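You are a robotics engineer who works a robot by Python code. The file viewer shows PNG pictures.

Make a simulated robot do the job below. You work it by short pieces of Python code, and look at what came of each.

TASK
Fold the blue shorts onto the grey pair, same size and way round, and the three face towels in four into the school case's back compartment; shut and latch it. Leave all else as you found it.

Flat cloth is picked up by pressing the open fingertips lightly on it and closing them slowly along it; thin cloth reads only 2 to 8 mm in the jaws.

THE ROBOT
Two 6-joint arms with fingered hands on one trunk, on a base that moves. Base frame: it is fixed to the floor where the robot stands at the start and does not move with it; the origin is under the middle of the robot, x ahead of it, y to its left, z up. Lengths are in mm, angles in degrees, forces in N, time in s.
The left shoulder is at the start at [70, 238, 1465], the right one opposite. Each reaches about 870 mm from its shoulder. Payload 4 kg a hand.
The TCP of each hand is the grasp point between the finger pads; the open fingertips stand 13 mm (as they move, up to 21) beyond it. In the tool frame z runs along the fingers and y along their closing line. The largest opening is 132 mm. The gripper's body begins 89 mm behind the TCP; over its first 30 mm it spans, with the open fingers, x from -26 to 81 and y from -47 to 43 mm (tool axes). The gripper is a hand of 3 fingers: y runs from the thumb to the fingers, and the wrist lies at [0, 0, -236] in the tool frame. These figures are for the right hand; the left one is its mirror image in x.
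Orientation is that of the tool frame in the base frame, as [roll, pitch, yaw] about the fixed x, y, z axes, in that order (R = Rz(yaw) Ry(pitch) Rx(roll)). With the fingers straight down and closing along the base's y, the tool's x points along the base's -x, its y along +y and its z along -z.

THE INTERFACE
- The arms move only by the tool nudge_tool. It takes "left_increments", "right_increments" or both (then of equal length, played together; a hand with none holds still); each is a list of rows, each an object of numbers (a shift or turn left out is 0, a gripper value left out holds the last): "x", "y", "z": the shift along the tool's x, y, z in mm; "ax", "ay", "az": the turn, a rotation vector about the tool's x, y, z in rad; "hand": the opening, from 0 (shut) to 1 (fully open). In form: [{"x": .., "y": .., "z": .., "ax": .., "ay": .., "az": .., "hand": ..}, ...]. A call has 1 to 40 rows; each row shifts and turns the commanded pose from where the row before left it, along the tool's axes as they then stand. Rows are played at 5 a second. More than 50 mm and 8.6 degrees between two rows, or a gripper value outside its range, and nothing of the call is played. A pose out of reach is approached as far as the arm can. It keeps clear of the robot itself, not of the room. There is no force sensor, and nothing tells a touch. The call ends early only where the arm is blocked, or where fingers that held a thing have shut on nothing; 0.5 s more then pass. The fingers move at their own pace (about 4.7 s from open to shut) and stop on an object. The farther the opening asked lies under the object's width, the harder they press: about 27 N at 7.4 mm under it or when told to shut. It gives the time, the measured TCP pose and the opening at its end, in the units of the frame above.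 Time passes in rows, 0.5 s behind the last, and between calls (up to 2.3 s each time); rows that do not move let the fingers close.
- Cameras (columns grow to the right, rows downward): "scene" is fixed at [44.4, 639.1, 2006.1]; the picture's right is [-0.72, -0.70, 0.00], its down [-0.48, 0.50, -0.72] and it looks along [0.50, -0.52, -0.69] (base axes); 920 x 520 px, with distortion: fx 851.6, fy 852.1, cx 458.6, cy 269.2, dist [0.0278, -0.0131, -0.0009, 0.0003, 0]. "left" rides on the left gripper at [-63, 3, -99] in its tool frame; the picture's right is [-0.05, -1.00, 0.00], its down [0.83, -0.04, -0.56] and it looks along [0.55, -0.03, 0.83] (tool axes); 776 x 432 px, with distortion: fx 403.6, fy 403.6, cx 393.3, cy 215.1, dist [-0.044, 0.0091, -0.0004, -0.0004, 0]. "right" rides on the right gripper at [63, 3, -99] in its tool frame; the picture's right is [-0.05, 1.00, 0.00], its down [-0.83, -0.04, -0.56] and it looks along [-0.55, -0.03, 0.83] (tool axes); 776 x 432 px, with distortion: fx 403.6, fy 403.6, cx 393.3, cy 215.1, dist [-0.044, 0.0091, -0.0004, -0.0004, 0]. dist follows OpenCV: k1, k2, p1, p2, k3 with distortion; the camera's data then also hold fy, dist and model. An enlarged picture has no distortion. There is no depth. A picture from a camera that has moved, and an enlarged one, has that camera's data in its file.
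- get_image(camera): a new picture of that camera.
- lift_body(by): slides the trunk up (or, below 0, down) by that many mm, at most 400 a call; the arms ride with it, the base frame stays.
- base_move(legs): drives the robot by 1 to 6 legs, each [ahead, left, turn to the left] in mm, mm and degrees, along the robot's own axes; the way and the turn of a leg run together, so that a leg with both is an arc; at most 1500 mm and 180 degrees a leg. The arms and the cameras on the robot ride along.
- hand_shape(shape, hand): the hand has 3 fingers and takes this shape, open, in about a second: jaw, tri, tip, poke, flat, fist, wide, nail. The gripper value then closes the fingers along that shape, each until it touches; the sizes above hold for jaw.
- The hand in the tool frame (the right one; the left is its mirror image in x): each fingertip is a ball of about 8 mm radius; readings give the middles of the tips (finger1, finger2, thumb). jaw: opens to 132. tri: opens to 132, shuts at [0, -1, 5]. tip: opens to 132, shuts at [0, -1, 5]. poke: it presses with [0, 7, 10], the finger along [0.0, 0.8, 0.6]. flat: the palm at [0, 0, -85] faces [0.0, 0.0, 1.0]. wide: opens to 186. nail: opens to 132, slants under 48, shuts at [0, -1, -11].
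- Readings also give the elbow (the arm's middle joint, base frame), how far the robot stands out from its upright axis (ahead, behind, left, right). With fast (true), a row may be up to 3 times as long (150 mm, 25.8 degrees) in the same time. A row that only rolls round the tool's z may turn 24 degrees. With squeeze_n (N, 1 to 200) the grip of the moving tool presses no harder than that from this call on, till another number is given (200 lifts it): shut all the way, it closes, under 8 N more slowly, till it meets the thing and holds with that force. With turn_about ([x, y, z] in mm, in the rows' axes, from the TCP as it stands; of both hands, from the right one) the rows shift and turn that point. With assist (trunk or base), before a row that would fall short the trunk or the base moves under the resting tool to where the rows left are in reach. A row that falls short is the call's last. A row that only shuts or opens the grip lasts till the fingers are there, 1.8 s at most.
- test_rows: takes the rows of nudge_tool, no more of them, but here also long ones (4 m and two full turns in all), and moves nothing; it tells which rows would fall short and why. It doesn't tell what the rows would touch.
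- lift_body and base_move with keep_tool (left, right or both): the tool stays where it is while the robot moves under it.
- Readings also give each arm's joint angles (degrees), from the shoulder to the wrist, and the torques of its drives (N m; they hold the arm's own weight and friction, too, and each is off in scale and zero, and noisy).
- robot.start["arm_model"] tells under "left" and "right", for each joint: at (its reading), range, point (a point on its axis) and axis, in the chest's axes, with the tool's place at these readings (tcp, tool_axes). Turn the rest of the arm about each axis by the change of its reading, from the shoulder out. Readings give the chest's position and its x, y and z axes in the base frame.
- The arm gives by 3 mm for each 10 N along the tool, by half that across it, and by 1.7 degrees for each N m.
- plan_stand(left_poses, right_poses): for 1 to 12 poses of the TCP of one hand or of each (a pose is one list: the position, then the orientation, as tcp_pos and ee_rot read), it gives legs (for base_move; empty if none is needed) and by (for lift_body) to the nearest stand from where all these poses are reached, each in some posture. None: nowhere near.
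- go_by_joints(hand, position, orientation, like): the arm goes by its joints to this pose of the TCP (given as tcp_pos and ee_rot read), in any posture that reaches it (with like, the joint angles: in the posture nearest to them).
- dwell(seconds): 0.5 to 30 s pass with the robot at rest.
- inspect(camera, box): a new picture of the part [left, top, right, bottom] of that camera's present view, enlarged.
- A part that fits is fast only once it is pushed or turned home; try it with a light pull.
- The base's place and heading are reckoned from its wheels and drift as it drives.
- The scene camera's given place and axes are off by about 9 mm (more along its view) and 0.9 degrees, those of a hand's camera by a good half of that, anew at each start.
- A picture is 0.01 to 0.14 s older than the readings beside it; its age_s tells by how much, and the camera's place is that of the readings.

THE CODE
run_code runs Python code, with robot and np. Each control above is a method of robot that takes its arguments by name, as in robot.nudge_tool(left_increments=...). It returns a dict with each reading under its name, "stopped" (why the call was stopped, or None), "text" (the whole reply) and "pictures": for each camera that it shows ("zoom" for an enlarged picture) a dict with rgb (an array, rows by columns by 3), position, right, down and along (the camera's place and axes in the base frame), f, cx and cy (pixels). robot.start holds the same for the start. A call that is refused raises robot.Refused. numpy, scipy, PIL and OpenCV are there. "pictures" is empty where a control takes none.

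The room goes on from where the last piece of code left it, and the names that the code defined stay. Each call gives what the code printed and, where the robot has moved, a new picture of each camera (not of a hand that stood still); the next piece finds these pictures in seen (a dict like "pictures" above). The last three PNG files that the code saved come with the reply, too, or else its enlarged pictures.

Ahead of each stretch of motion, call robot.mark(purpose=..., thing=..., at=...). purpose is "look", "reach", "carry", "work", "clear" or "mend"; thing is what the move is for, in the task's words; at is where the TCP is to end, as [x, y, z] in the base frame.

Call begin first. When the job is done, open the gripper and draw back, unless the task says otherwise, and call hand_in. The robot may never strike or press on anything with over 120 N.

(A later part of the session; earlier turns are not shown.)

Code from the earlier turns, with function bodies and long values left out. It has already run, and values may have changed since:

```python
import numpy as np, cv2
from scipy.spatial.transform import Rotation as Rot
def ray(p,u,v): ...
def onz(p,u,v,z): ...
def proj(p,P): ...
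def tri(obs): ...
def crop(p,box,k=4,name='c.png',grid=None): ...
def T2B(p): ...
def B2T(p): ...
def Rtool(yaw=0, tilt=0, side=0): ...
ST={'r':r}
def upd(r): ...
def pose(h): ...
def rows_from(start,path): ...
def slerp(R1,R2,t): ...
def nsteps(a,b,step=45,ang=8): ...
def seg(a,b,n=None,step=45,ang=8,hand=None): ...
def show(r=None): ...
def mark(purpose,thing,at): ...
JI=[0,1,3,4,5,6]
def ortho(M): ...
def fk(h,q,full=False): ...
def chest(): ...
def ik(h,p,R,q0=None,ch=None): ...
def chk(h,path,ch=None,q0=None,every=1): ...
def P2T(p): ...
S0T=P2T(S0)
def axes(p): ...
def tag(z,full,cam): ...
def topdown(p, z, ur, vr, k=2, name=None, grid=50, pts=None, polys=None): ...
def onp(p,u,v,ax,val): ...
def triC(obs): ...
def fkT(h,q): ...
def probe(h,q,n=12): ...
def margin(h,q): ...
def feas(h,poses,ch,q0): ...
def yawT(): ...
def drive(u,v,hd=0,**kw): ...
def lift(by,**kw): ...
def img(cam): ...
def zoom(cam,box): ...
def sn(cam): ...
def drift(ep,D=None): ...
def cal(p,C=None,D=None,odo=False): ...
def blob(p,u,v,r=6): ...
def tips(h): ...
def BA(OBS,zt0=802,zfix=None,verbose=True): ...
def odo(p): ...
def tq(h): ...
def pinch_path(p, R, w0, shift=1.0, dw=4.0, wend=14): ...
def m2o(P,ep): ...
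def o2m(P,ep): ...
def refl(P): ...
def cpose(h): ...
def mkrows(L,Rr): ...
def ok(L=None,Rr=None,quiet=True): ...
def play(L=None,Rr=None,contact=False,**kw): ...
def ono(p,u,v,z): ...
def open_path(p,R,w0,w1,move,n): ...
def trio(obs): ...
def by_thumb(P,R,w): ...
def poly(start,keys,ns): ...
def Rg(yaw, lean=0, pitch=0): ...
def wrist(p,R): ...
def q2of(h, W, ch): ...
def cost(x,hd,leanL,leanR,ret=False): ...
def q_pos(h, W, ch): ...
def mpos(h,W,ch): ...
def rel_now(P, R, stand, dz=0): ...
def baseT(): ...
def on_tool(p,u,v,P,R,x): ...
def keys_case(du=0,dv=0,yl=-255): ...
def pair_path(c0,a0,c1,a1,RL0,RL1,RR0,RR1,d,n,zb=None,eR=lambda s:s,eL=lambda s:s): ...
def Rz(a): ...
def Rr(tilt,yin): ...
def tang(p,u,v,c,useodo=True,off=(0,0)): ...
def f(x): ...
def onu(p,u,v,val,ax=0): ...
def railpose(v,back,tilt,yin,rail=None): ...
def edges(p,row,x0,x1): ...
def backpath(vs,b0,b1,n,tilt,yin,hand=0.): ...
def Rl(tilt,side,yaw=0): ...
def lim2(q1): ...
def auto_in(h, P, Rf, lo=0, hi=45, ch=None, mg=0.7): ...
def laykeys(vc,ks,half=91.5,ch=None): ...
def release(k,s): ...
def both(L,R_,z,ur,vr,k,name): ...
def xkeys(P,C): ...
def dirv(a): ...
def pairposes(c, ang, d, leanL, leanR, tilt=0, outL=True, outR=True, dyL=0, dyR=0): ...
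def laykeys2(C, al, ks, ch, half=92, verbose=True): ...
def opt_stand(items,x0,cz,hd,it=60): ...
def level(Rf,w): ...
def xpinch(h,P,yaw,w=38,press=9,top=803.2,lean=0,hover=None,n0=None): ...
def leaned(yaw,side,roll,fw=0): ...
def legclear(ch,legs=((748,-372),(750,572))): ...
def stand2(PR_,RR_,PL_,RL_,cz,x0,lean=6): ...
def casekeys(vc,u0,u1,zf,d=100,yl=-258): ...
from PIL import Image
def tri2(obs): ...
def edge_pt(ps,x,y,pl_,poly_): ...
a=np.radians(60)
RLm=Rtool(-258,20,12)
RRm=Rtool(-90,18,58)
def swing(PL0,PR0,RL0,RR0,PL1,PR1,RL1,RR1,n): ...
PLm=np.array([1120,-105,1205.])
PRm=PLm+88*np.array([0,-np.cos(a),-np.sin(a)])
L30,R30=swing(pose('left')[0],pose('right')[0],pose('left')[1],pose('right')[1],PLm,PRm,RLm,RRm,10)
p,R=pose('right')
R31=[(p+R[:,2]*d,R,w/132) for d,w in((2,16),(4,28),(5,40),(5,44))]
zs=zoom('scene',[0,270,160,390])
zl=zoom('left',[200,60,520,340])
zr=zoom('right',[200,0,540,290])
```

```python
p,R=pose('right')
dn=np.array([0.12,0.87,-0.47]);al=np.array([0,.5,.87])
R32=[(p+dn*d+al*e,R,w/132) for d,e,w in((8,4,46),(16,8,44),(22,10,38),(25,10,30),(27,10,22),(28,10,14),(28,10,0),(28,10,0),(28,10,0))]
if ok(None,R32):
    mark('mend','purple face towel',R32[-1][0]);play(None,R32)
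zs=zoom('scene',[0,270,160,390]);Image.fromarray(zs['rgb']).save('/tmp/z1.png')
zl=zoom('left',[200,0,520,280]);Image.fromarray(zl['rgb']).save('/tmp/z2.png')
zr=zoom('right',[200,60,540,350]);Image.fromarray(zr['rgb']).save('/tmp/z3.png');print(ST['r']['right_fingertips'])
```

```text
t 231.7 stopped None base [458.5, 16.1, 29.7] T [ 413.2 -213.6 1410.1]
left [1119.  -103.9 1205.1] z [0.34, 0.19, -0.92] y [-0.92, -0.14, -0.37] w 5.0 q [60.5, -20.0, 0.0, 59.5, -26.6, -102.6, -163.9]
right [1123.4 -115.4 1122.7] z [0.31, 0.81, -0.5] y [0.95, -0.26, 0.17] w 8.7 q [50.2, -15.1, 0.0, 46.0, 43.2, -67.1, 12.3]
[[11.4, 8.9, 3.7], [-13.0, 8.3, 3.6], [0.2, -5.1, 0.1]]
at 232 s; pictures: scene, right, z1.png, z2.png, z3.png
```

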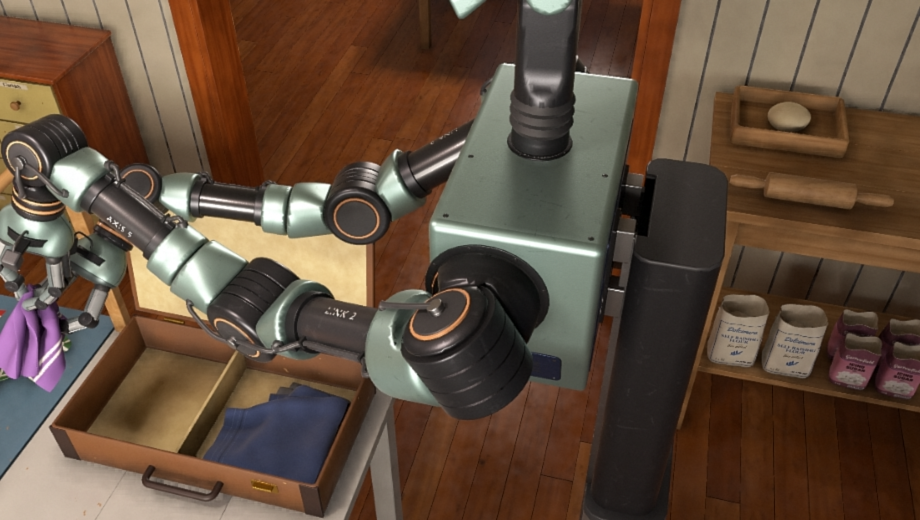

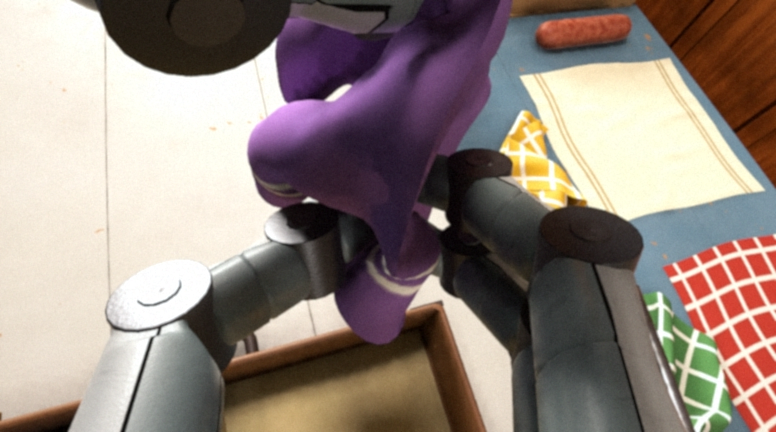

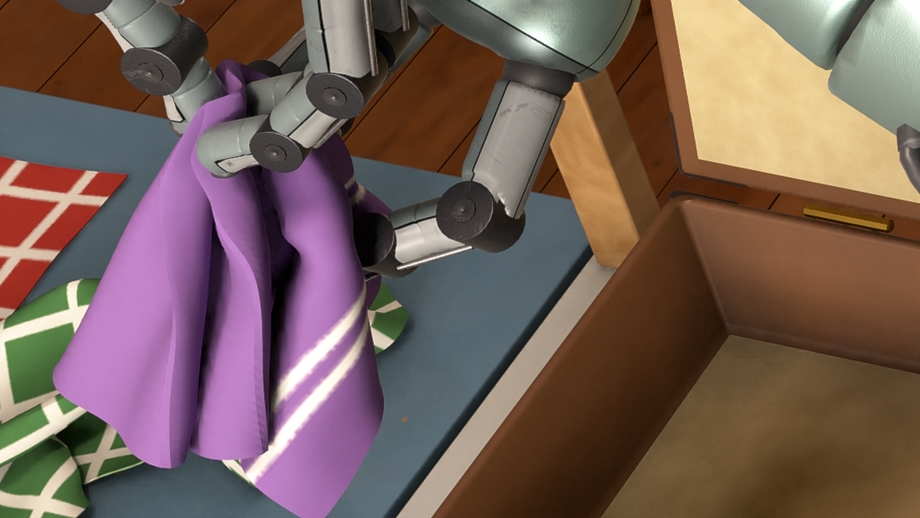

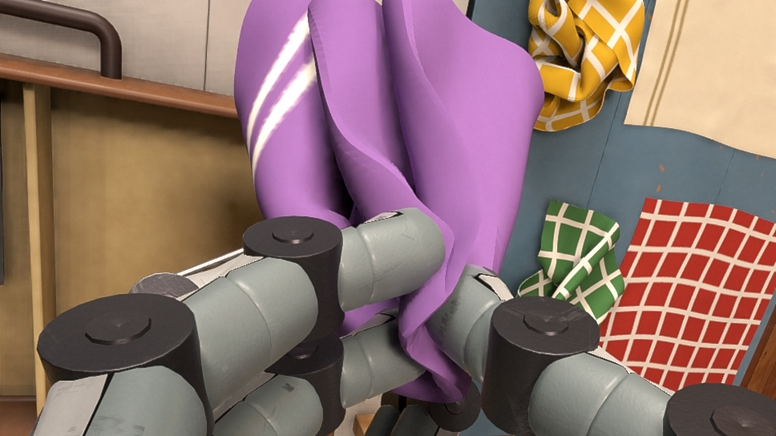

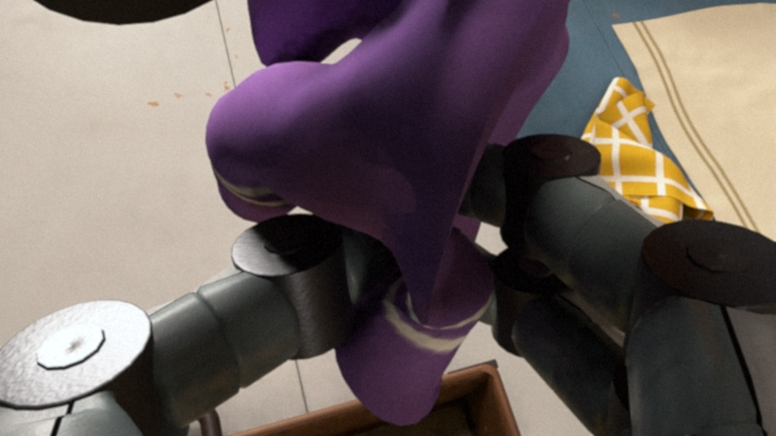

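```python
PL1=np.array([1140,-188,1058.]);PR1=np.array([1140,-276,1058.])
L33,R33=swing(pose('left')[0],pose('right')[0],pose('left')[1],pose('right')[1],PL1,PR1,Rtool(-258,20,-20),Rtool(-90,20,9),11)
if ok(L33,R33):
    mark('carry','purple face towel',PR1);play(L33,R33)
zs=zoom('scene',[20,280,220,440]);Image.fromarray(zs['rgb']).save('/tmp/z1.png')
zl=zoom('left',[200,0,520,280]);Image.fromarray(zl['rgb']).save('/tmp/z2.png')
zr=zoom('right',[200,0,540,340]);Image.fromarray(zr['rgb']).save('/tmp/z3.png');print(ST['r']['right_fingertips'])
```

```text
t 234.8 stopped None base [458.5, 16.1, 29.7] T [ 413.2 -213.5 1410.1]
left [1139.9 -187.5 1058. ] z [0.34, -0.32, -0.88] y [-0.92, -0.31, -0.24] w 5.0 q [52.7, -13.9, 0.0, 46.1, 7.0, -76.0, -155.5]
right [1140.1 -275.9 1057.8] z [0.34, 0.15, -0.93] y [0.94, -0.05, 0.34] w 6.7 q [53.6, -14.5, 0.0, 46.4, -3.7, -79.3, 11.4]
[[11.0, 8.0, 3.4], [-12.0, 7.0, 3.9], [0.2, -5.1, 0.1]]
at 235 s; pictures: scene, right, left, z1.png, z2.png, z3.png
```

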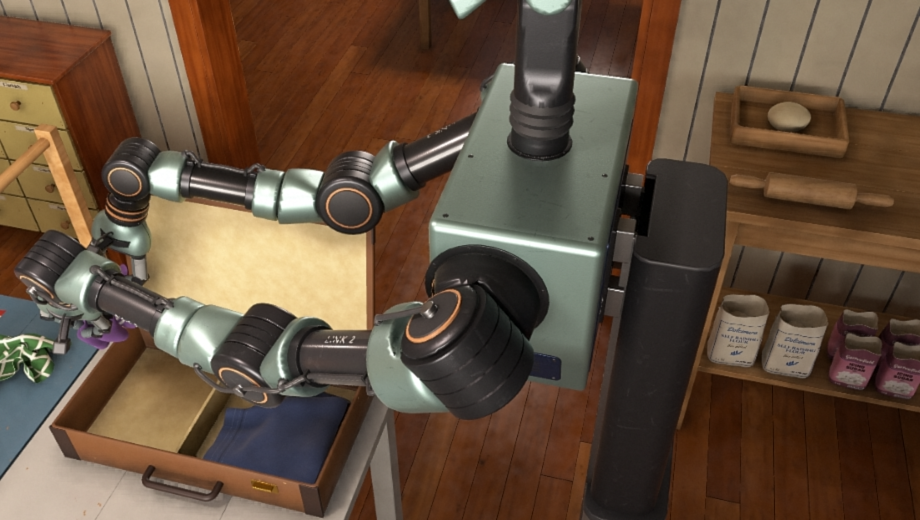

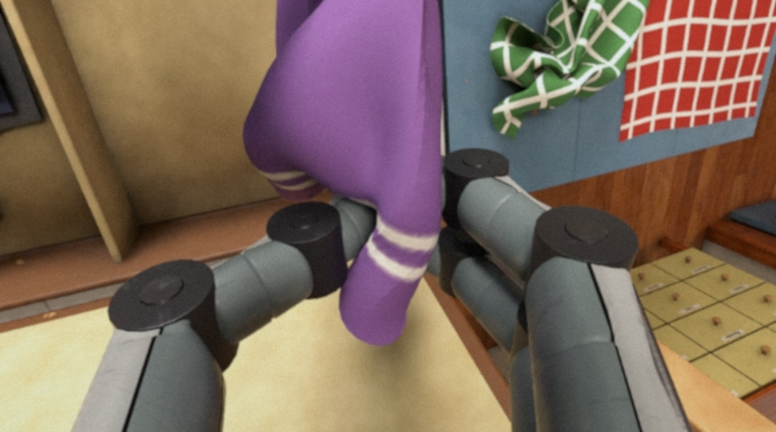

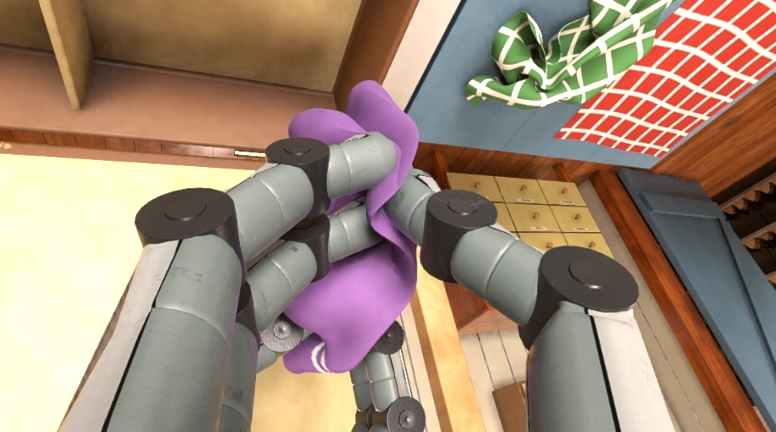

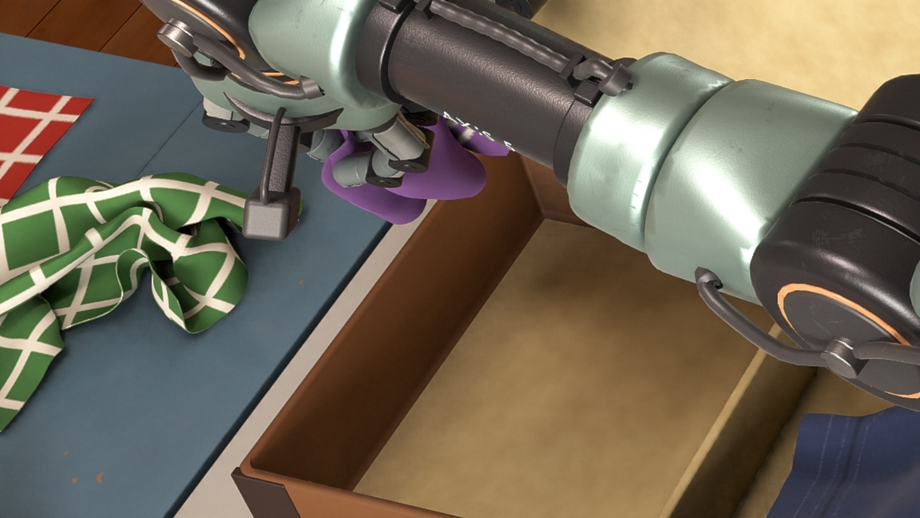

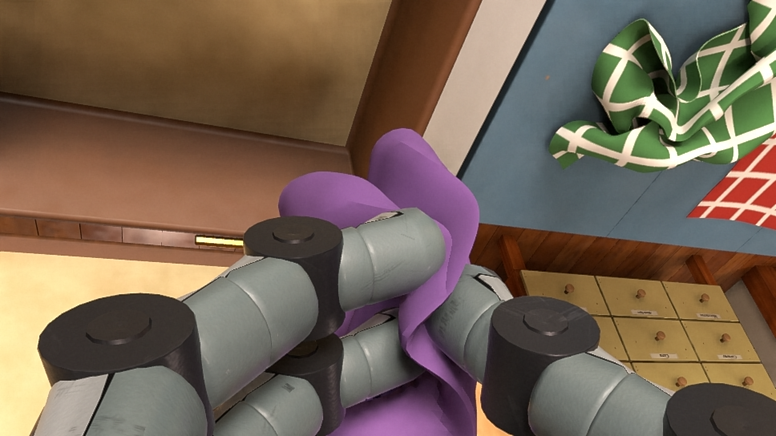

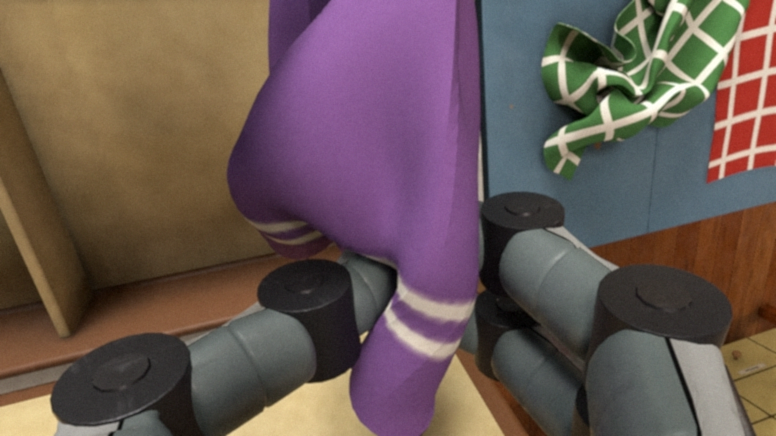

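```python
pL,RL_=pose('left');pR,RR_=pose('right')
def sm(t): return .5*t+.5*t*t*(3-2*t)
L34=seg((pL,RL_),(pL+[-2,4,4],RL_),4)
P0=pL+[-2,4,4];P1=np.array([1110,-80,1222.])
n=21
for i in range(1,n+1):
    t=i/n;s=min(1,t*1.25);s=sm(s)
    L34.append((P0+(P1-P0)*s,Rtool(-258+168*t,20-5*t,-20-15*t)))
R34=poly((pR,RR_),[(pR+[-2,-3,3],RR_,30/132),(np.array([1130,-300,1095.]),Rtool(-90,20,12),60/132),(np.array([1108,-295,1165.]),Rtool(-90,17,35),76/132),(np.array([1095,-210,1168.]),Rtool(-90,15,62),76/132)],[3,4,7,11])
chk('left',L34,every=5);chk('right',R34,every=5)
if ok(L34,R34):
    mark('mend','purple face towel',R34[-1][0]);play(L34,R34)
zs=zoom('scene',[0,250,160,390]);Image.fromarray(zs['rgb']).save('/tmp/z1.png')
```

```text
0 [1139.4 -186.5 1059. ] [  53.4  -13.7   44.8    7.3  -75.4 -155.6] err 0.0
5 [1135.7 -175.3 1074.7] [  52.5  -12.4   49.5    9.6  -79.5 -139.7] err 0.0
10 [1126.8 -142.4 1125.4] [ 52.4  -8.1  59.1  16.7 -89.8 -99.2] err 0.0
15 [1116.7 -105.  1183.3] [ 54.9  -2.5  65.1  25.5 -98.9 -57. ] err 0.0
20 [1110.  -80. 1222.] [  57.6    2.1   66.2   33.4 -103.4  -15. ] err 0.0
24 [1110.  -80. 1222.] [  57.9    3.2   64.6   37.1 -102.7   17.2] err 0.0
0 [1139.4 -276.9 1058.8] [ 54.3 -14.3  45.   -3.4 -78.8  11.4] err 0.0
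5 [1132.  -294.7 1086.5] [ 51.9 -12.4  54.7  -0.  -85.6  10.2] err 0.0
10 [1117.4 -297.1 1135. ] [ 50.9  -7.   63.9  17.9 -93.2  13. ] err 0.0
15 [1105.6 -279.5 1165.5] [ 49.6  -3.2  67.   35.2 -93.3  17.6] err 0.0
20 [1099.7 -240.9 1166.9] [ 46.8  -3.7  65.8  46.1 -87.5  18.5] err 0.0
24 [1095. -210. 1168.] [ 44.7  -4.7  63.7  54.7 -82.4  17.3] err 0.0
['stopped in row 25 (right hand): the arm was blocked; the commanded pose is now the measured one']
t 241.8 stopped stopped in row 25 (right hand): the arm was blocked; the commanded pose is now the measured one base [458.5, 16.1, 29.7] T [ 413.9 -213.2 1409.9]
left [1110.3  -80.2 1222. ] z [0.26, -0.55, -0.79] y [0.96, 0.13, 0.23] w 4.5 q [57.2, 3.1, 0.0, 66.5, 36.9, -103.3, 16.8]
right [1101.2 -214.9 1195. ] z [0.28, 0.85, -0.45] y [0.96, -0.24, 0.15] w 74.8 q [45.8, -4.4, 0.0, 67.2, 54.0, -83.8, 20.1]
at 242 s; pictures: scene, right, left, z1.png
```

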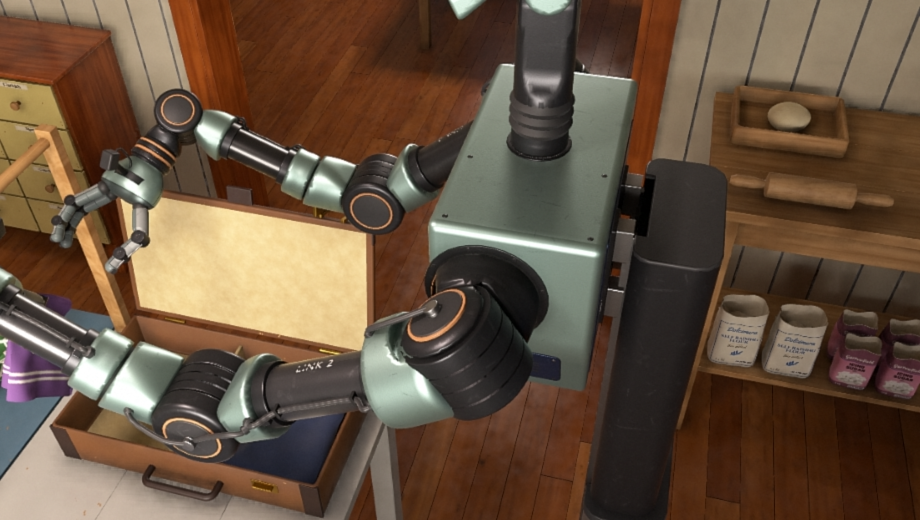

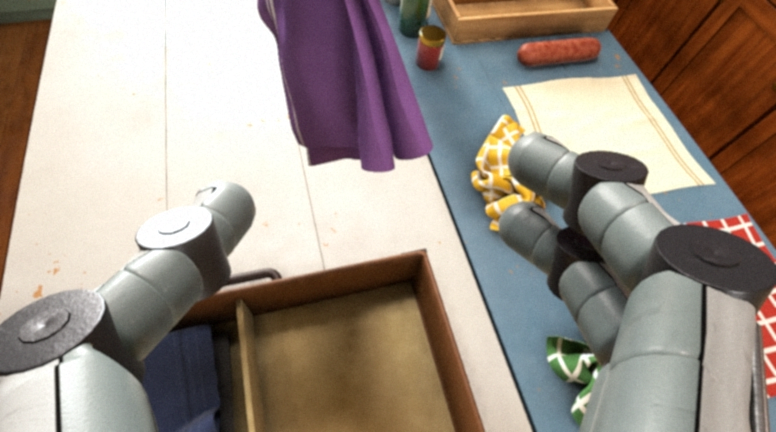

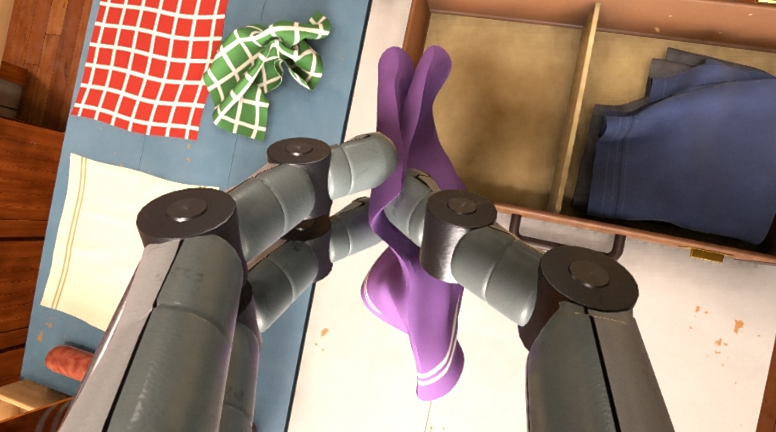

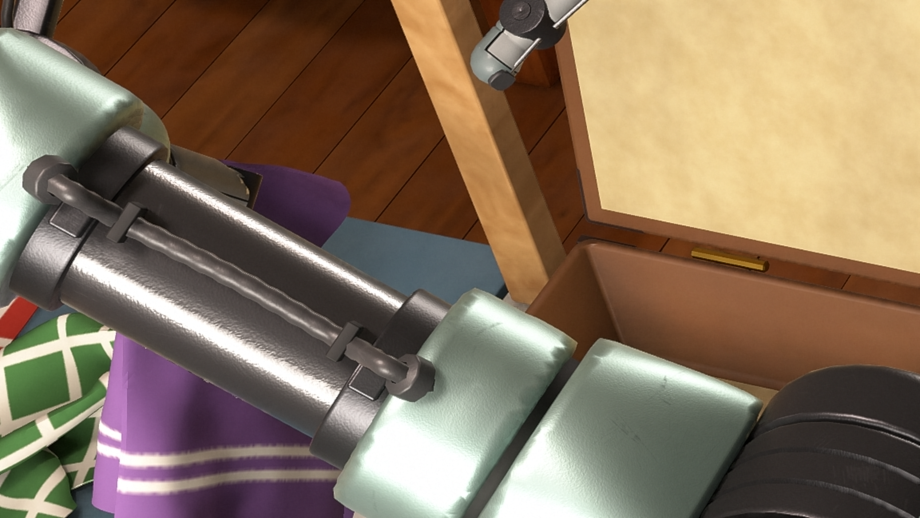

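```python
print(B2T(ST['r']['right_elbow']),B2T(ST['r']['left_elbow']))
def joints(h,q,ch=None):
    c,C=chest()
    if ch is not None: c=np.array(ch[:3],float);C=Rz(ch[3])
    return np.array([c+C@p for p in fk(h,q,True)[2]])
q,e=ik('right',*R34[-1][:2]);print(joints('right',q)[[3,5]])
z=zoom('scene',[270,160,430,270]);Image.fromarray(z['rgb']).save('/tmp/z1.png')
ps=img('scene')
a0=S0T['rgb'].astype(float);a1=ps['rgb'].astype(float)
for box in ([40,410,130,470],[280,470,345,520],[130,280,200,330],[350,240,385,340]):
    x0,y0,x1,y1=box;g=lambda a:cv2.cvtColor(a[y0:y1,x0:x1].astype('f4'),cv2.COLOR_RGB2GRAY)
    print(box,cv2.phaseCorrelate(g(a0),g(a1)))
zl=zoom('left',[320,20,500,200]);Image.fromarray(zl['rgb']).save('/tmp/z2.png')
zr=zoom('right',[230,0,470,190]);Image.fromarray(zr['rgb']).save('/tmp/z3.png')
```

```text
[ 727.1 -426.7 1209. ] [ 762.8   41.1 1262. ]
[[ 725.6 -424.9 1203.4]
 [1033.9 -411.6 1275.1]]
[40, 410, 130, 470] ((0.13963617086719893, -0.15439077539184254), 1.0063375234603882)
[280, 470, 345, 520] ((-0.7762352474941636, 0.5720690273361484), 0.8298026430606842)
[130, 280, 200, 330] ((0.4297553538677974, -0.001121158708059511), 1.0304587695333693)
[350, 240, 385, 340] ((-0.18016313677120976, 0.7589722088611097), 0.21020040724012587)
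at 244 s; pictures: z1.png, z2.png, z3.png
```

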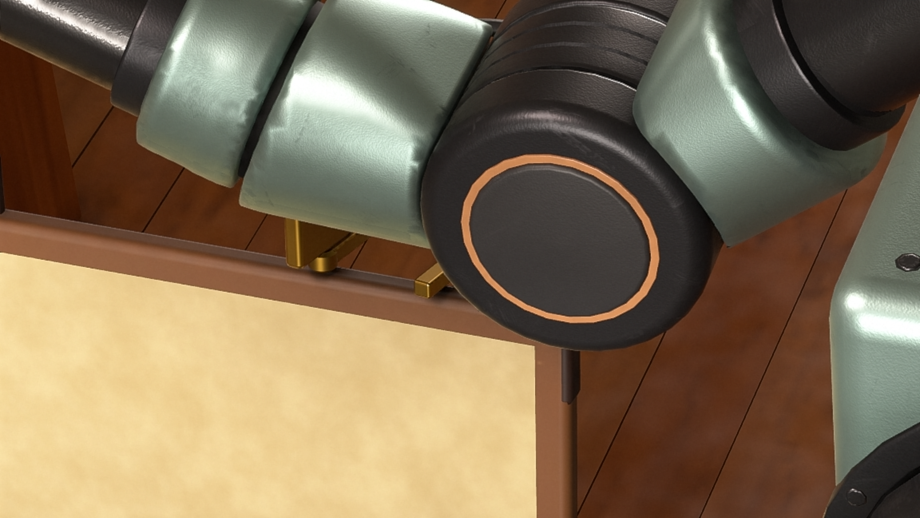

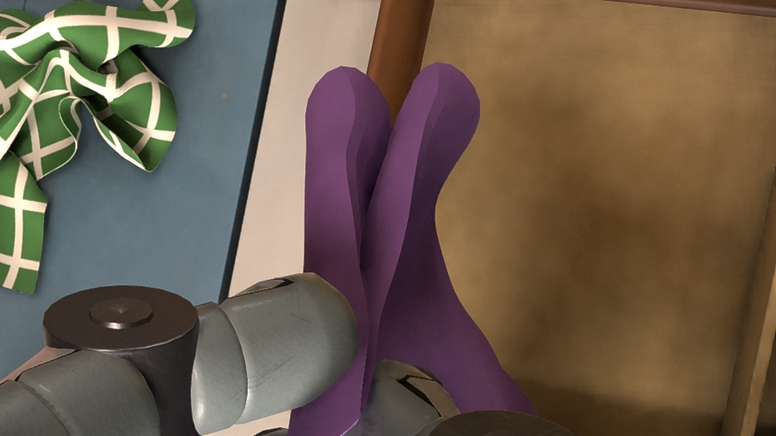

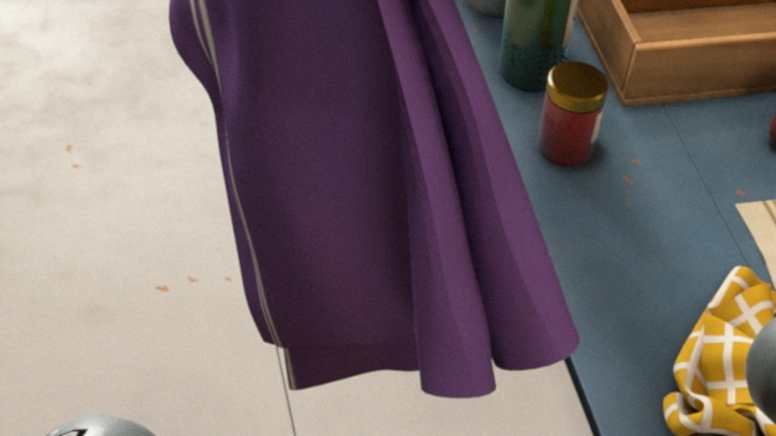

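```python
print(tri2([(zl,440,63),(zr,460,397)]),tri2([(zl,345,66),(zr,550,364)]))
# apex lines of the tubes: lit/dark border in the left picture against the right picture
for x,y in [(432,110),(417,170),(405,250),(385,320)]:
    print('near',edge_pt(zl,x,y,zr,[(460,397),(445,250),(420,120),(398,0)]))
for x,y in [(352,110),(352,200),(358,270)]:
    print('far',edge_pt(zl,x,y,zr,[(550,364),(505,230),(465,110),(430,0)]))
def lidclear(h,path,ch=None,q0=None):
    q=q0;m=1e9
    E=np.array([[u,-425,1147] for u in np.arange(750,1208,15)]+[[u,-435,1172] for u in (800,825,850,980)]+[[750,-425+57*t,1147-252*t] for t in np.arange(0,1,.1)],float)
    for s in path:
        q,e=ik(h,s[0],s[1],q,ch);J=joints(h,q,ch);el,w=J[3],J[5]
        for t,r in [(0,60),(.2,52),(.4,45),(.6,38),(.8,40),(1,45)]:
            m=min(m,np.linalg.norm(E-(el+(w-el)*t),axis=1).min()-r)
        for d,r in [(200,42),(160,48),(120,55),(80,50)]:
            m=min(m,np.linalg.norm(E-(np.array(s[0])-s[1][:,2]*d),axis=1).min()-r)
    return round(m)
print(lidclear('right',R34[-1:]),lidclear('right',R32[-1:]),lidclear('right',R30[-1:]))
```

```text
(array([1121.5, -164.8, 1138. ]), [1.6, 1.6]) (array([1142.2, -161.3, 1139.7]), [1.0, 1.0])
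near (array([1120.8, -150.4, 1149.5]), [0.0, 0.0])
near (array([1124.2, -142.8, 1135. ]), [0.0, 0.0])
near (array([1131.2, -135.2, 1093.4]), [0.0, 0.0])
near (array([1136.7, -119.6, 1074. ]), [0.0, 0.0])
far (array([1134.6, -145. , 1158.8]), [0.0, 0.0])
far (array([1121.8, -117. , 1196. ]), [0.2, 0.2])
far (array([1122.6, -108.4, 1188.8]), [2.3, 2.3])
-3 48 28
at 244 s; pictures: none, as the robot has not moved
```

```python
RG=Rtool(-90,8,52);PG=np.array([1128,-139,1149.])
R35=poly(pose('right'),[(np.array([1124,-176,1178.]),RG,66/132),(PG,RG,58/132)],[3,4])
print(lidclear('right',R35))
if ok(None,R35) and lidclear('right',R35[1:])>8:
    mark('mend','purple face towel',PG);play(None,R35)
    print(B2T(ST['r']['right_elbow']))
```

```text
23
t 246.0 stopped None base [458.5, 16.1, 29.7] T [ 413.5 -213.1 1410.1]
left [1109.5  -80.3 1221.8] z [0.26, -0.55, -0.79] y [0.96, 0.13, 0.23] w 4.5 q [57.1, 3.1, 0.0, 66.6, 36.9, -103.3, 16.8]
right [1130.5 -137.9 1149. ] z [0.14, 0.78, -0.61] y [0.99, -0.11, 0.09] w 57.4 q [72.3, -11.7, 0.0, 14.1, 47.8, -71.0, 4.3]
[ 785.9 -386.8 1344. ]
at 246 s; pictures: scene, right
```

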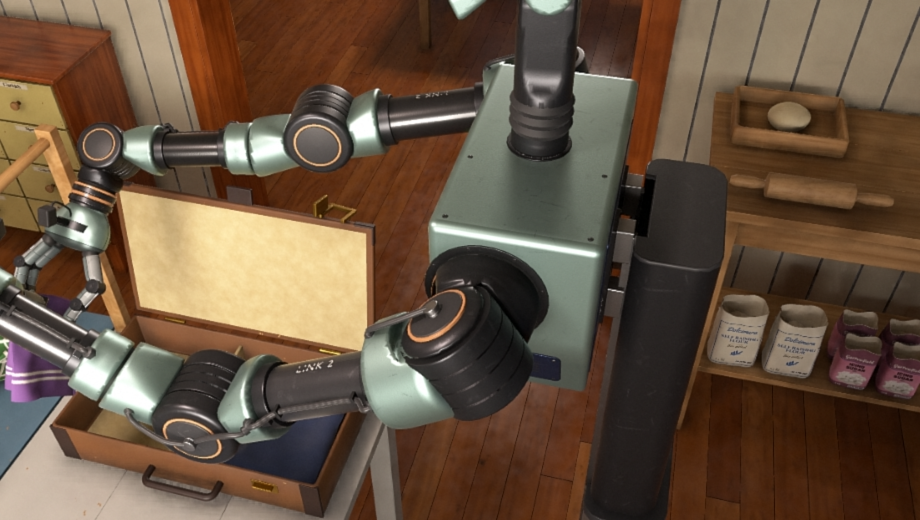

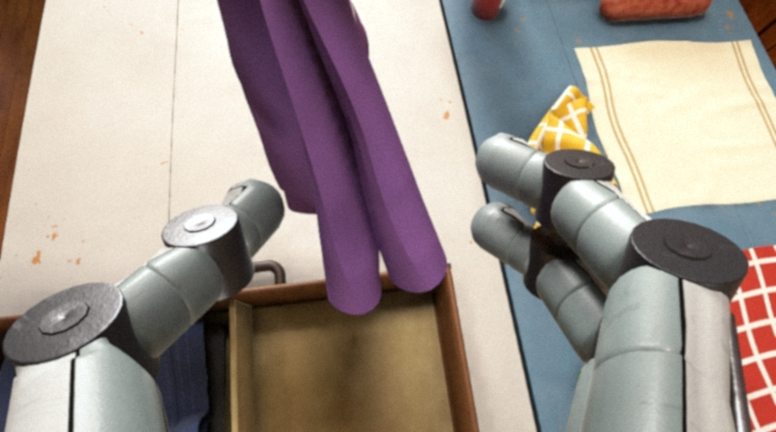

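```python
pl=img('left');pr=sn('right');Image.fromarray(pl['rgb']).save('/tmp/z2.png')
p,R=pose('right')
for a_,b_ in(((436,45),(355,314)),((394,45),(418,292))):
    X,e=tri2([(pl,)+a_,(pr,)+b_]);print(X,e,R.T@(X-p))
```

```text
[1120.9 -166.1 1136.3] [0.4, 0.4] [-27.3  -7.5 -15.6]
[1141.1 -162.3 1139.7] [1.3, 1.3] [-22.4  12.4 -11.9]
at 246 s; pictures: z2.png
```

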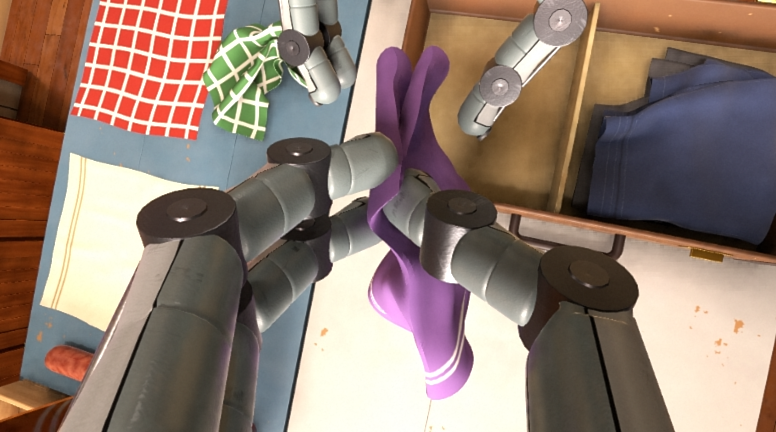

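```python
LID=np.array([[u,-368-57*t,895+252*t] for u in np.arange(750,1208,12) for t in np.arange(0,1.01,.05)]+[[u,v,z] for u in (795,810,825,840,855,970,990) for v,z in((-428,1172),(-465,1165))],float)
def lidclear(h,path,ch=None,q0=None,full=False):
    q=q0;m=1e9;w_=None
    for i,s in enumerate(path):
        q,e=ik(h,s[0],s[1],q,ch);J=joints(h,q,ch);sh,el,w=J[1],J[3],J[5]
        S=[(el+(w-el)*t,r,'fore%.1f'%t) for t,r in [(0,66),(.2,54),(.4,45),(.6,38),(.8,42),(1,52)]]+[(el+(sh-el)*.25,54,'up')]+[(np.array(s[0])-s[1][:,2]*d,r,'hand%d'%d) for d,r in [(200,42),(160,45),(120,42),(80,35)]]
        for c,r,nm in S:
            d=np.linalg.norm(LID-c,axis=1).min()-r
            if d<m: m=d;w_=(i,nm)
    return (round(m),w_) if full else round(m)
def fwdkeys(vL,vR,zf,u0=1022,u1=1150,H=128,sl=-30,sr=10,yw=12):
    K=[]
    for u,z,t in ((u0+8,zf+H+45,12),(u0+6,zf+H,12),(u0+35,zf+H-22,15),((u0+u1)/2+22,zf+H/2+4,20),(u1,zf+26,25)):
        K.append(((np.array([u,vL,z]),Rtool(-90+yw,t,sl)),(np.array([u,vR,z]),Rtool(-90+yw,t,sr))))
    return K
K=fwdkeys(-192,-284,808)
for st_ in ([410,-214,0,1280],[410,-170,0,1280],[410,-140,0,1280],[410,-140,0,1320],[400,-120,-8,1300],[410,-100,-10,1300]):
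    ch=[st_[0]+3,st_[1],st_[3],st_[2]]
    mL,qL=feas('left',[k[0] for k in K],ch,ST['r']['left_joint angles']);mR,qR=feas('right',[k[1] for k in K],ch,ST['r']['right_joint angles'])
    print(st_,round(mL,1),round(mR,1),lidclear('right',[k[1] for k in K],ch,full=True),round(legclear(ch)),qL[0][JI],qL[-1][JI],qR[0][JI],qR[-1][JI])
```

```text
[410, -214, 0, 1280] 0.4 -2.7 (-32, (4, 'fore0.0')) 42 [  37.3  -14.6   81.5   16.1 -102.4   28.4] [ 55.3 -10.   19.8  24.6 -47.9  13.4] [  40.   -18.6   81.1   -7.1 -108.7   -3.5] [ 52.9 -12.3  28.7  -2.3 -56.   -0.8]
[410, -170, 0, 1280] -6.9 1.6 (-13, (4, 'fore0.0')) 47 [ 38.  -20.4  78.3  10.6 -99.6  29. ] [ 59.7 -13.8  10.8  22.8 -41.4  15.8] [  39.5  -12.5   83.8   -1.5 -110.8   -4.7] [ 49.4  -8.4  36.    1.6 -59.9  -5.1]
[410, -140, 0, 1280] -14.0 1.1 (-1, (4, 'fore0.0')) 58 [ 39.4 -23.   74.5   8.8 -97.2  29.8] [ 59.4 -16.4  10.7  19.5 -39.7  19.3] [  39.3   -8.1   85.     2.7 -111.8   -5.2] [ 48.2  -5.5  38.7   4.5 -61.5  -7.7]
[410, -140, 0, 1320] -29.9 3.8 (11, (4, 'fore0.0')) 58 [ 36.2 -23.   72.3   7.8 -92.   27.8] [ 55.9 -16.1  10.7  20.4 -35.7  16.9] [  35.9   -7.9   82.9    2.7 -106.4   -6. ] [ 53.6  -5.2  21.    5.9 -49.3  -9.2]
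[400, -120, -8, 1300] -6.3 -25.6 (22, (4, 'fore0.0')) 88 [ 35.7 -16.3  79.8  11.5 -95.9  33.9] [ 58.1 -10.2  10.7  22.6 -37.7  19.9] [  44.3  -14.8   70.4   -1.  -103.4  -10. ] [ 60.8 -11.2  10.8   4.6 -44.8 -11.5]
[410, -100, -10, 1300] -3.4 -23.5 (28, (4, 'fore1.0')) 90 [ 33.7 -17.3  83.    9.7 -96.4  35.3] [ 51.4 -10.4  23.2  17.9 -43.   25.4] [  43.8  -14.9   71.3   -0.7 -104.1  -11.9] [ 60.8 -11.4  10.8   5.5 -45.3 -13.8]
at 246 s; pictures: none, as the robot has not moved
```

```python
ps=img('scene');z=zoom('scene',[270,70,370,185]);Image.fromarray(z['rgb']).save('/tmp/z1.png')
q=np.array(ST['r']['right_joint angles']);J=joints('right',q);print(J)
ax=np.cross(J[3]-J[1],J[5]-J[3]);ax/=np.linalg.norm(ax);ax*=np.sign(ax[1]);print(ax)
for d in(-55,-45,0,35,45,55): print(d,proj(cal(z),J[3]+[3,4,0]+ax*d))
print(np.linalg.norm(J[3]-J[1]),np.linalg.norm(J[5]-J[3]),z['f']/np.linalg.norm(J[3]-z['position']))
```

```text
[[ 480.  -380.9 1410.5]
 [ 479.9 -450.7 1410.5]
 [ 569.6 -431.3 1381.8]
 [ 787.9 -386.  1343.1]
 [ 884.7 -364.7 1307.4]
 [1094.6 -322.7 1294.9]
 [1102.3 -279.7 1261.4]]
[-0.2  1.   0.1]
-55 [[521.5 177.1]]
-45 [[515.9 192.6]]
0 [[489.9 264.9]]
35 [[468.6 324.1]]
45 [[462.3 341.5]]
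55 [[455.9 359.2]]
321.8911656833091 316.851748117778 3.1763079673657275
at 246 s; pictures: z1.png
```

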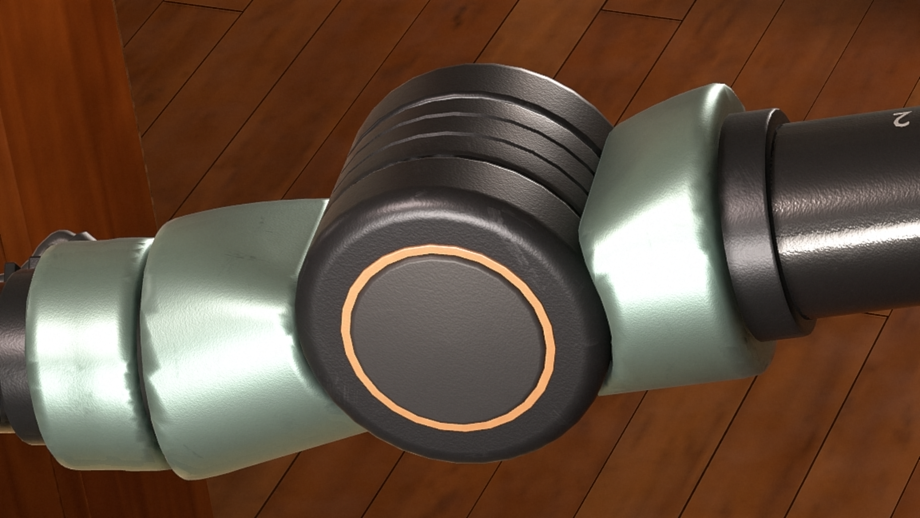

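```python
LID=np.array([[u,-368-57*t,895+252*t] for u in np.arange(750,1208,12) for t in np.arange(0,1.01,.05)]+[[u,v,z] for u in (795,810,825,840,855,970,990) for v,z in((-428,1182),(-465,1172))],float)
def armclear(h,q,p,R,ch=None,PTS=None):
    PTS=LID if PTS is None else PTS
    J=joints(h,q,ch);sh,el,w=J[1],J[3],J[5]
    ax=np.cross(el-sh,w-el);ax/=np.linalg.norm(ax)
    D=PTS-el;a=D@ax;r=np.linalg.norm(D-np.outer(a,ax),axis=1);e=np.stack([np.abs(a)-48,r-50],1)
    m=((np.linalg.norm(np.maximum(e,0),axis=1)+np.minimum(e.max(1),0)).min(),'elbow')
    S=[(el+(w-el)*t,r,'fore%.2f'%t) for t,r in [(.15,47),(.28,45),(.4,40),(.55,34),(.7,34),(.85,40),(1,46)]]+[(el+(sh-el)*.22,47,'up')]+[(np.array(p)-R[:,2]*d,r,'hand%d'%d) for d,r in [(200,38),(160,42),(120,40),(80,33)]]
    for c,r,nm in S:
        m=min(m,(np.linalg.norm(PTS-c,axis=1).min()-r,nm))
    return m
def lidclear(h,path,ch=None,q0=None,full=False):
    q=q0;m=(1e9,)
    for i,s in enumerate(path):
        q,e=ik(h,s[0],s[1],q,ch);m=min(m,armclear(h,q,s[0],s[1],ch)+(i,))
    return (round(m[0]),)+m[1:] if full else round(m[0])
print(lidclear('right',R34[-1:],full=True))
def fwdkeys(vL,vR,zf,u0=1022,u1=1150,H=128,sl=(-40,-30),sr=10,yw=12):
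    K=[]
    for u,z,t,f in ((u0+8,zf+H+45,14,0),(u0+6,zf+H,14,0),(u0+35,zf+H-22,17,.2),((u0+u1)/2+22,zf+H/2+4,22,.7),(u1,zf+26,28,1)):
        K.append(((np.array([u,vL,z]),Rtool(-90+yw,t,sl[0]+(sl[1]-sl[0])*f)),(np.array([u,vR,z]),Rtool(-90+yw,t,sr))))
    return K
K=fwdkeys(-192,-284,808)
def evalst(st_,K):
    ch=[st_[0]+3,st_[1],st_[3],st_[2]]
    mL,qL=feas('left',[k[0] for k in K],ch,ST['r']['left_joint angles']);mR,qR=feas('right',[k[1] for k in K],ch,ST['r']['right_joint angles'])
    print(st_,round(mL,1),round(mR,1),lidclear('right',[k[1] for k in K],ch,full=True),round(legclear(ch)),qL[0][JI],qL[-1][JI],qR[0][JI],qR[-1][JI])
for st_ in ([410,-170,0,1300],[400,-165,0,1290],[410,-150,-4,1300],[410,-135,-5,1300],[400,-150,-2,1280],[410,-120,-7,1290]): evalst(st_,K)
```

```text
(-7, 'fore0.15', 0)
[410, -170, 0, 1300] -8.4 1.6 (3, 'elbow', 4) 47 [ 32.9 -16.1  79.9  23.  -92.4  28.9] [ 57.2 -14.   10.7  22.9 -36.   14.7] [  36.2  -12.8   85.1   -2.3 -106.9   -5.4] [ 46.9  -8.5  35.8   1.  -54.3  -5.1]
[400, -165, 0, 1290] -13.5 3.4 (4, 'elbow', 4) 58 [ 35.5 -16.3  77.4  23.  -92.1  29.6] [ 58.3 -14.4  10.7  22.  -36.5  16. ] [  38.7  -11.7   82.9   -1.  -107.2   -5. ] [ 50.1  -7.8  32.    1.9 -53.6  -5.5]
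[410, -150, -4, 1300] -1.0 0.4 (16, 'elbow', 4) 60 [ 31.  -14.   83.6  23.4 -92.2  31.9] [ 52.6 -12.1  19.7  19.9 -39.7  19.4] [  38.3  -15.    80.8   -3.  -105.3   -8.1] [ 55.2 -10.2  20.    2.2 -47.1  -7.6]
[410, -135, -5, 1300] -1.9 -0.9 (26, 'elbow', 3) 67 [ 30.9 -14.9  83.7  22.2 -91.6  32.6] [ 52.9 -12.5  18.9  18.9 -38.7  21.1] [  38.9  -14.1   80.1   -1.9 -105.3   -8.9] [ 60.   -9.7  10.8   4.3 -42.7  -9.7]
[400, -150, -2, 1280] -6.0 3.1 (11, 'elbow', 4) 66 [ 35.3 -16.1  79.7  22.4 -93.   31.8] [ 59.1 -13.9  10.7  21.1 -37.1  18.4] [  40.6  -12.2   81.4   -0.7 -107.9   -6.3] [ 52.2  -8.5  29.8   2.5 -53.7  -7.1]
[410, -120, -7, 1290] -1.8 -3.3 (32, 'elbow', 3) 76 [ 30.9 -14.7  85.6  21.6 -92.4  34.8] [ 47.9 -12.3  30.3  15.  -44.3  25.7] [  40.9  -14.5   78.3   -1.6 -105.8  -10.1] [ 60.9 -10.4  10.8   4.9 -43.7 -11.3]
at 246 s; pictures: none, as the robot has not moved
```

```python
def fwdkeys(vL,vR,zf,u0=1022,u1=1150,H=128,sl=(-42,-30),sr=10,yw=12):
    K=[]
    for u,z,t,f in ((u0+8,zf+H+45,10,0),(u0+6,zf+H,10,0),(u0+35,zf+H-22,15,.2),((u0+u1)/2+22,zf+H/2+4,22,.7),(u1,zf+26,30,1)):
        K.append(((np.array([u,vL,z]),Rtool(-90+yw,t,sl[0]+(sl[1]-sl[0])*f)),(np.array([u,vR,z]),Rtool(-90+yw,t,sr))))
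    return K
K=fwdkeys(-192,-284,808);STC=[412,-138,-5,1290];evalst(STC,K)
p,R=pose('right')
Rc=[(p+R[:,2]*min(2,i*.5),R,max(0,w)/132) for i,w in enumerate([52,46,40,34,28,22,16,0,0,0,0])]
tl=rel_now(*K[0][0],STC,dz=-120);tr=rel_now(*K[0][1],STC,dz=-120)
def swing2(sL,sR,eL,eR,n):
    # the right pinch turns about the left one
    d0=sR[0]-sL[0];d1=eR[0]-eL[0];l0,l1=np.linalg.norm(d0),np.linalg.norm(d1)
    rv=np.cross(d0,d1);an=np.arccos(d0@d1/l0/l1);rv=rv/np.linalg.norm(rv)*an;L=[];R_=[]
    for i in range(1,n+1):
        s=sm(i/n);P=sL[0]+(eL[0]-sL[0])*s
        L.append((P,slerp(sL[1],eL[1],s)));R_.append((P+Rot.from_rotvec(rv*s).apply(d0)/l0*(l0+(l1-l0)*s),slerp(sR[1],eR[1],s)))
    return L,R_
L36,R36=swing2(pose('left'),Rc[-1],tl,tr,9)
print(tl[0],tr[0],lidclear('right',R36,full=True),np.linalg.norm(Rc[-1][0]-pose('left')[0]))
L36=[pose('left')]*len(Rc)+L36;R36=Rc+R36
print(ok(L36,R36))
```

```text
[412, -138, -5, 1290] 1.4 2.5 (19, 'elbow', 4) 64 [ 33.6 -12.5  81.2  27.9 -94.6  33.6] [ 45.6 -13.1  33.6  14.4 -44.   24.5] [  42.5  -13.9   76.2   -1.  -108.9   -8. ] [ 49.8 -10.5  31.3   1.6 -51.2  -8.8]
[1030.3 -213.4 1101. ] [1038.3 -305.  1101. ] (14, 'elbow', 7) 95.25951530757582
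True
at 246 s; pictures: scene
```

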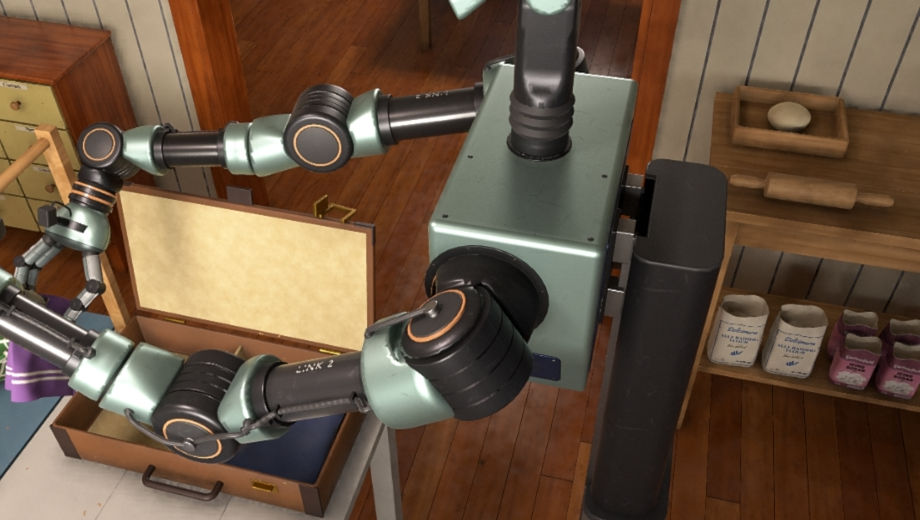

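```python
mark('mend','purple face towel',Rc[-1][0]);play(None,Rc)
if ST['r']['right_gripper_width']>3:
    mark('carry','purple face towel',K[0][1][0]+[0,0,120]);drive(*STC[:3])
    up=lambda k,dz:(k[0]+[0,0,dz],k[1])
    L36,R36=swing2(pose('left'),pose('right'),up(K[0][0],120),up(K[0][1],120),9)
    print(lidclear('right',R36,full=True))
    if ok(L36,R36) and lidclear('right',R36)>10: play(L36,R36)
zs=zoom('scene',[20,260,260,460]);Image.fromarray(zs['rgb']).save('/tmp/z1.png')
```

```text
t 249.8 stopped None base [458.5, 16.1, 29.7] T [ 413.6 -212.9 1409.6]
left [1109.5  -80.2 1221.6] z [0.26, -0.55, -0.79] y [0.96, 0.13, 0.23] w 4.5 q [57.1, 3.1, 0.0, 66.6, 36.9, -103.4, 16.8]
right [1130.2 -136.6 1147.3] z [0.14, 0.78, -0.61] y [0.99, -0.11, 0.09] w 11.5 q [72.7, -11.8, 0.0, 13.1, 47.9, -70.5, 3.9]
t 251.4 stopped None base [425.2, 84.7, 25.1] T [ 415.9 -136.7 1409.5]
left [1120.7  -63.7 1221.1] z [0.22, -0.57, -0.79] y [0.97, 0.05, 0.23] w 4.5 q [57.1, 3.1, 0.0, 66.6, 36.9, -103.4, 16.8]
right [1136.6 -121.9 1147.4] z [0.2, 0.76, -0.61] y [0.98, -0.19, 0.09] w 9.2 q [73.0, -11.8, 0.0, 12.5, 48.1, -70.3, 3.7]
baseT [ 412.4 -136.4   -4.9]
(54, 'elbow', 4)
t 254.3 stopped None base [425.3, 84.4, 25.0] T [ 414.4 -140.3 1409.3]
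left [1028.7 -196.6 1101.1] z [0.17, -0.66, -0.73] y [0.96, 0.27, -0.02] w 4.5 q [33.4, -13.0, 0.0, 82.1, 27.7, -95.1, 33.8]
right [1025.9 -286.7 1101.2] z [0.18, 0.18, -0.97] y [0.96, 0.17, 0.21] w 9.0 q [41.5, -14.0, 0.0, 78.8, -0.9, -110.1, -8.0]
at 254 s; pictures: scene, right, left, z1.png
```

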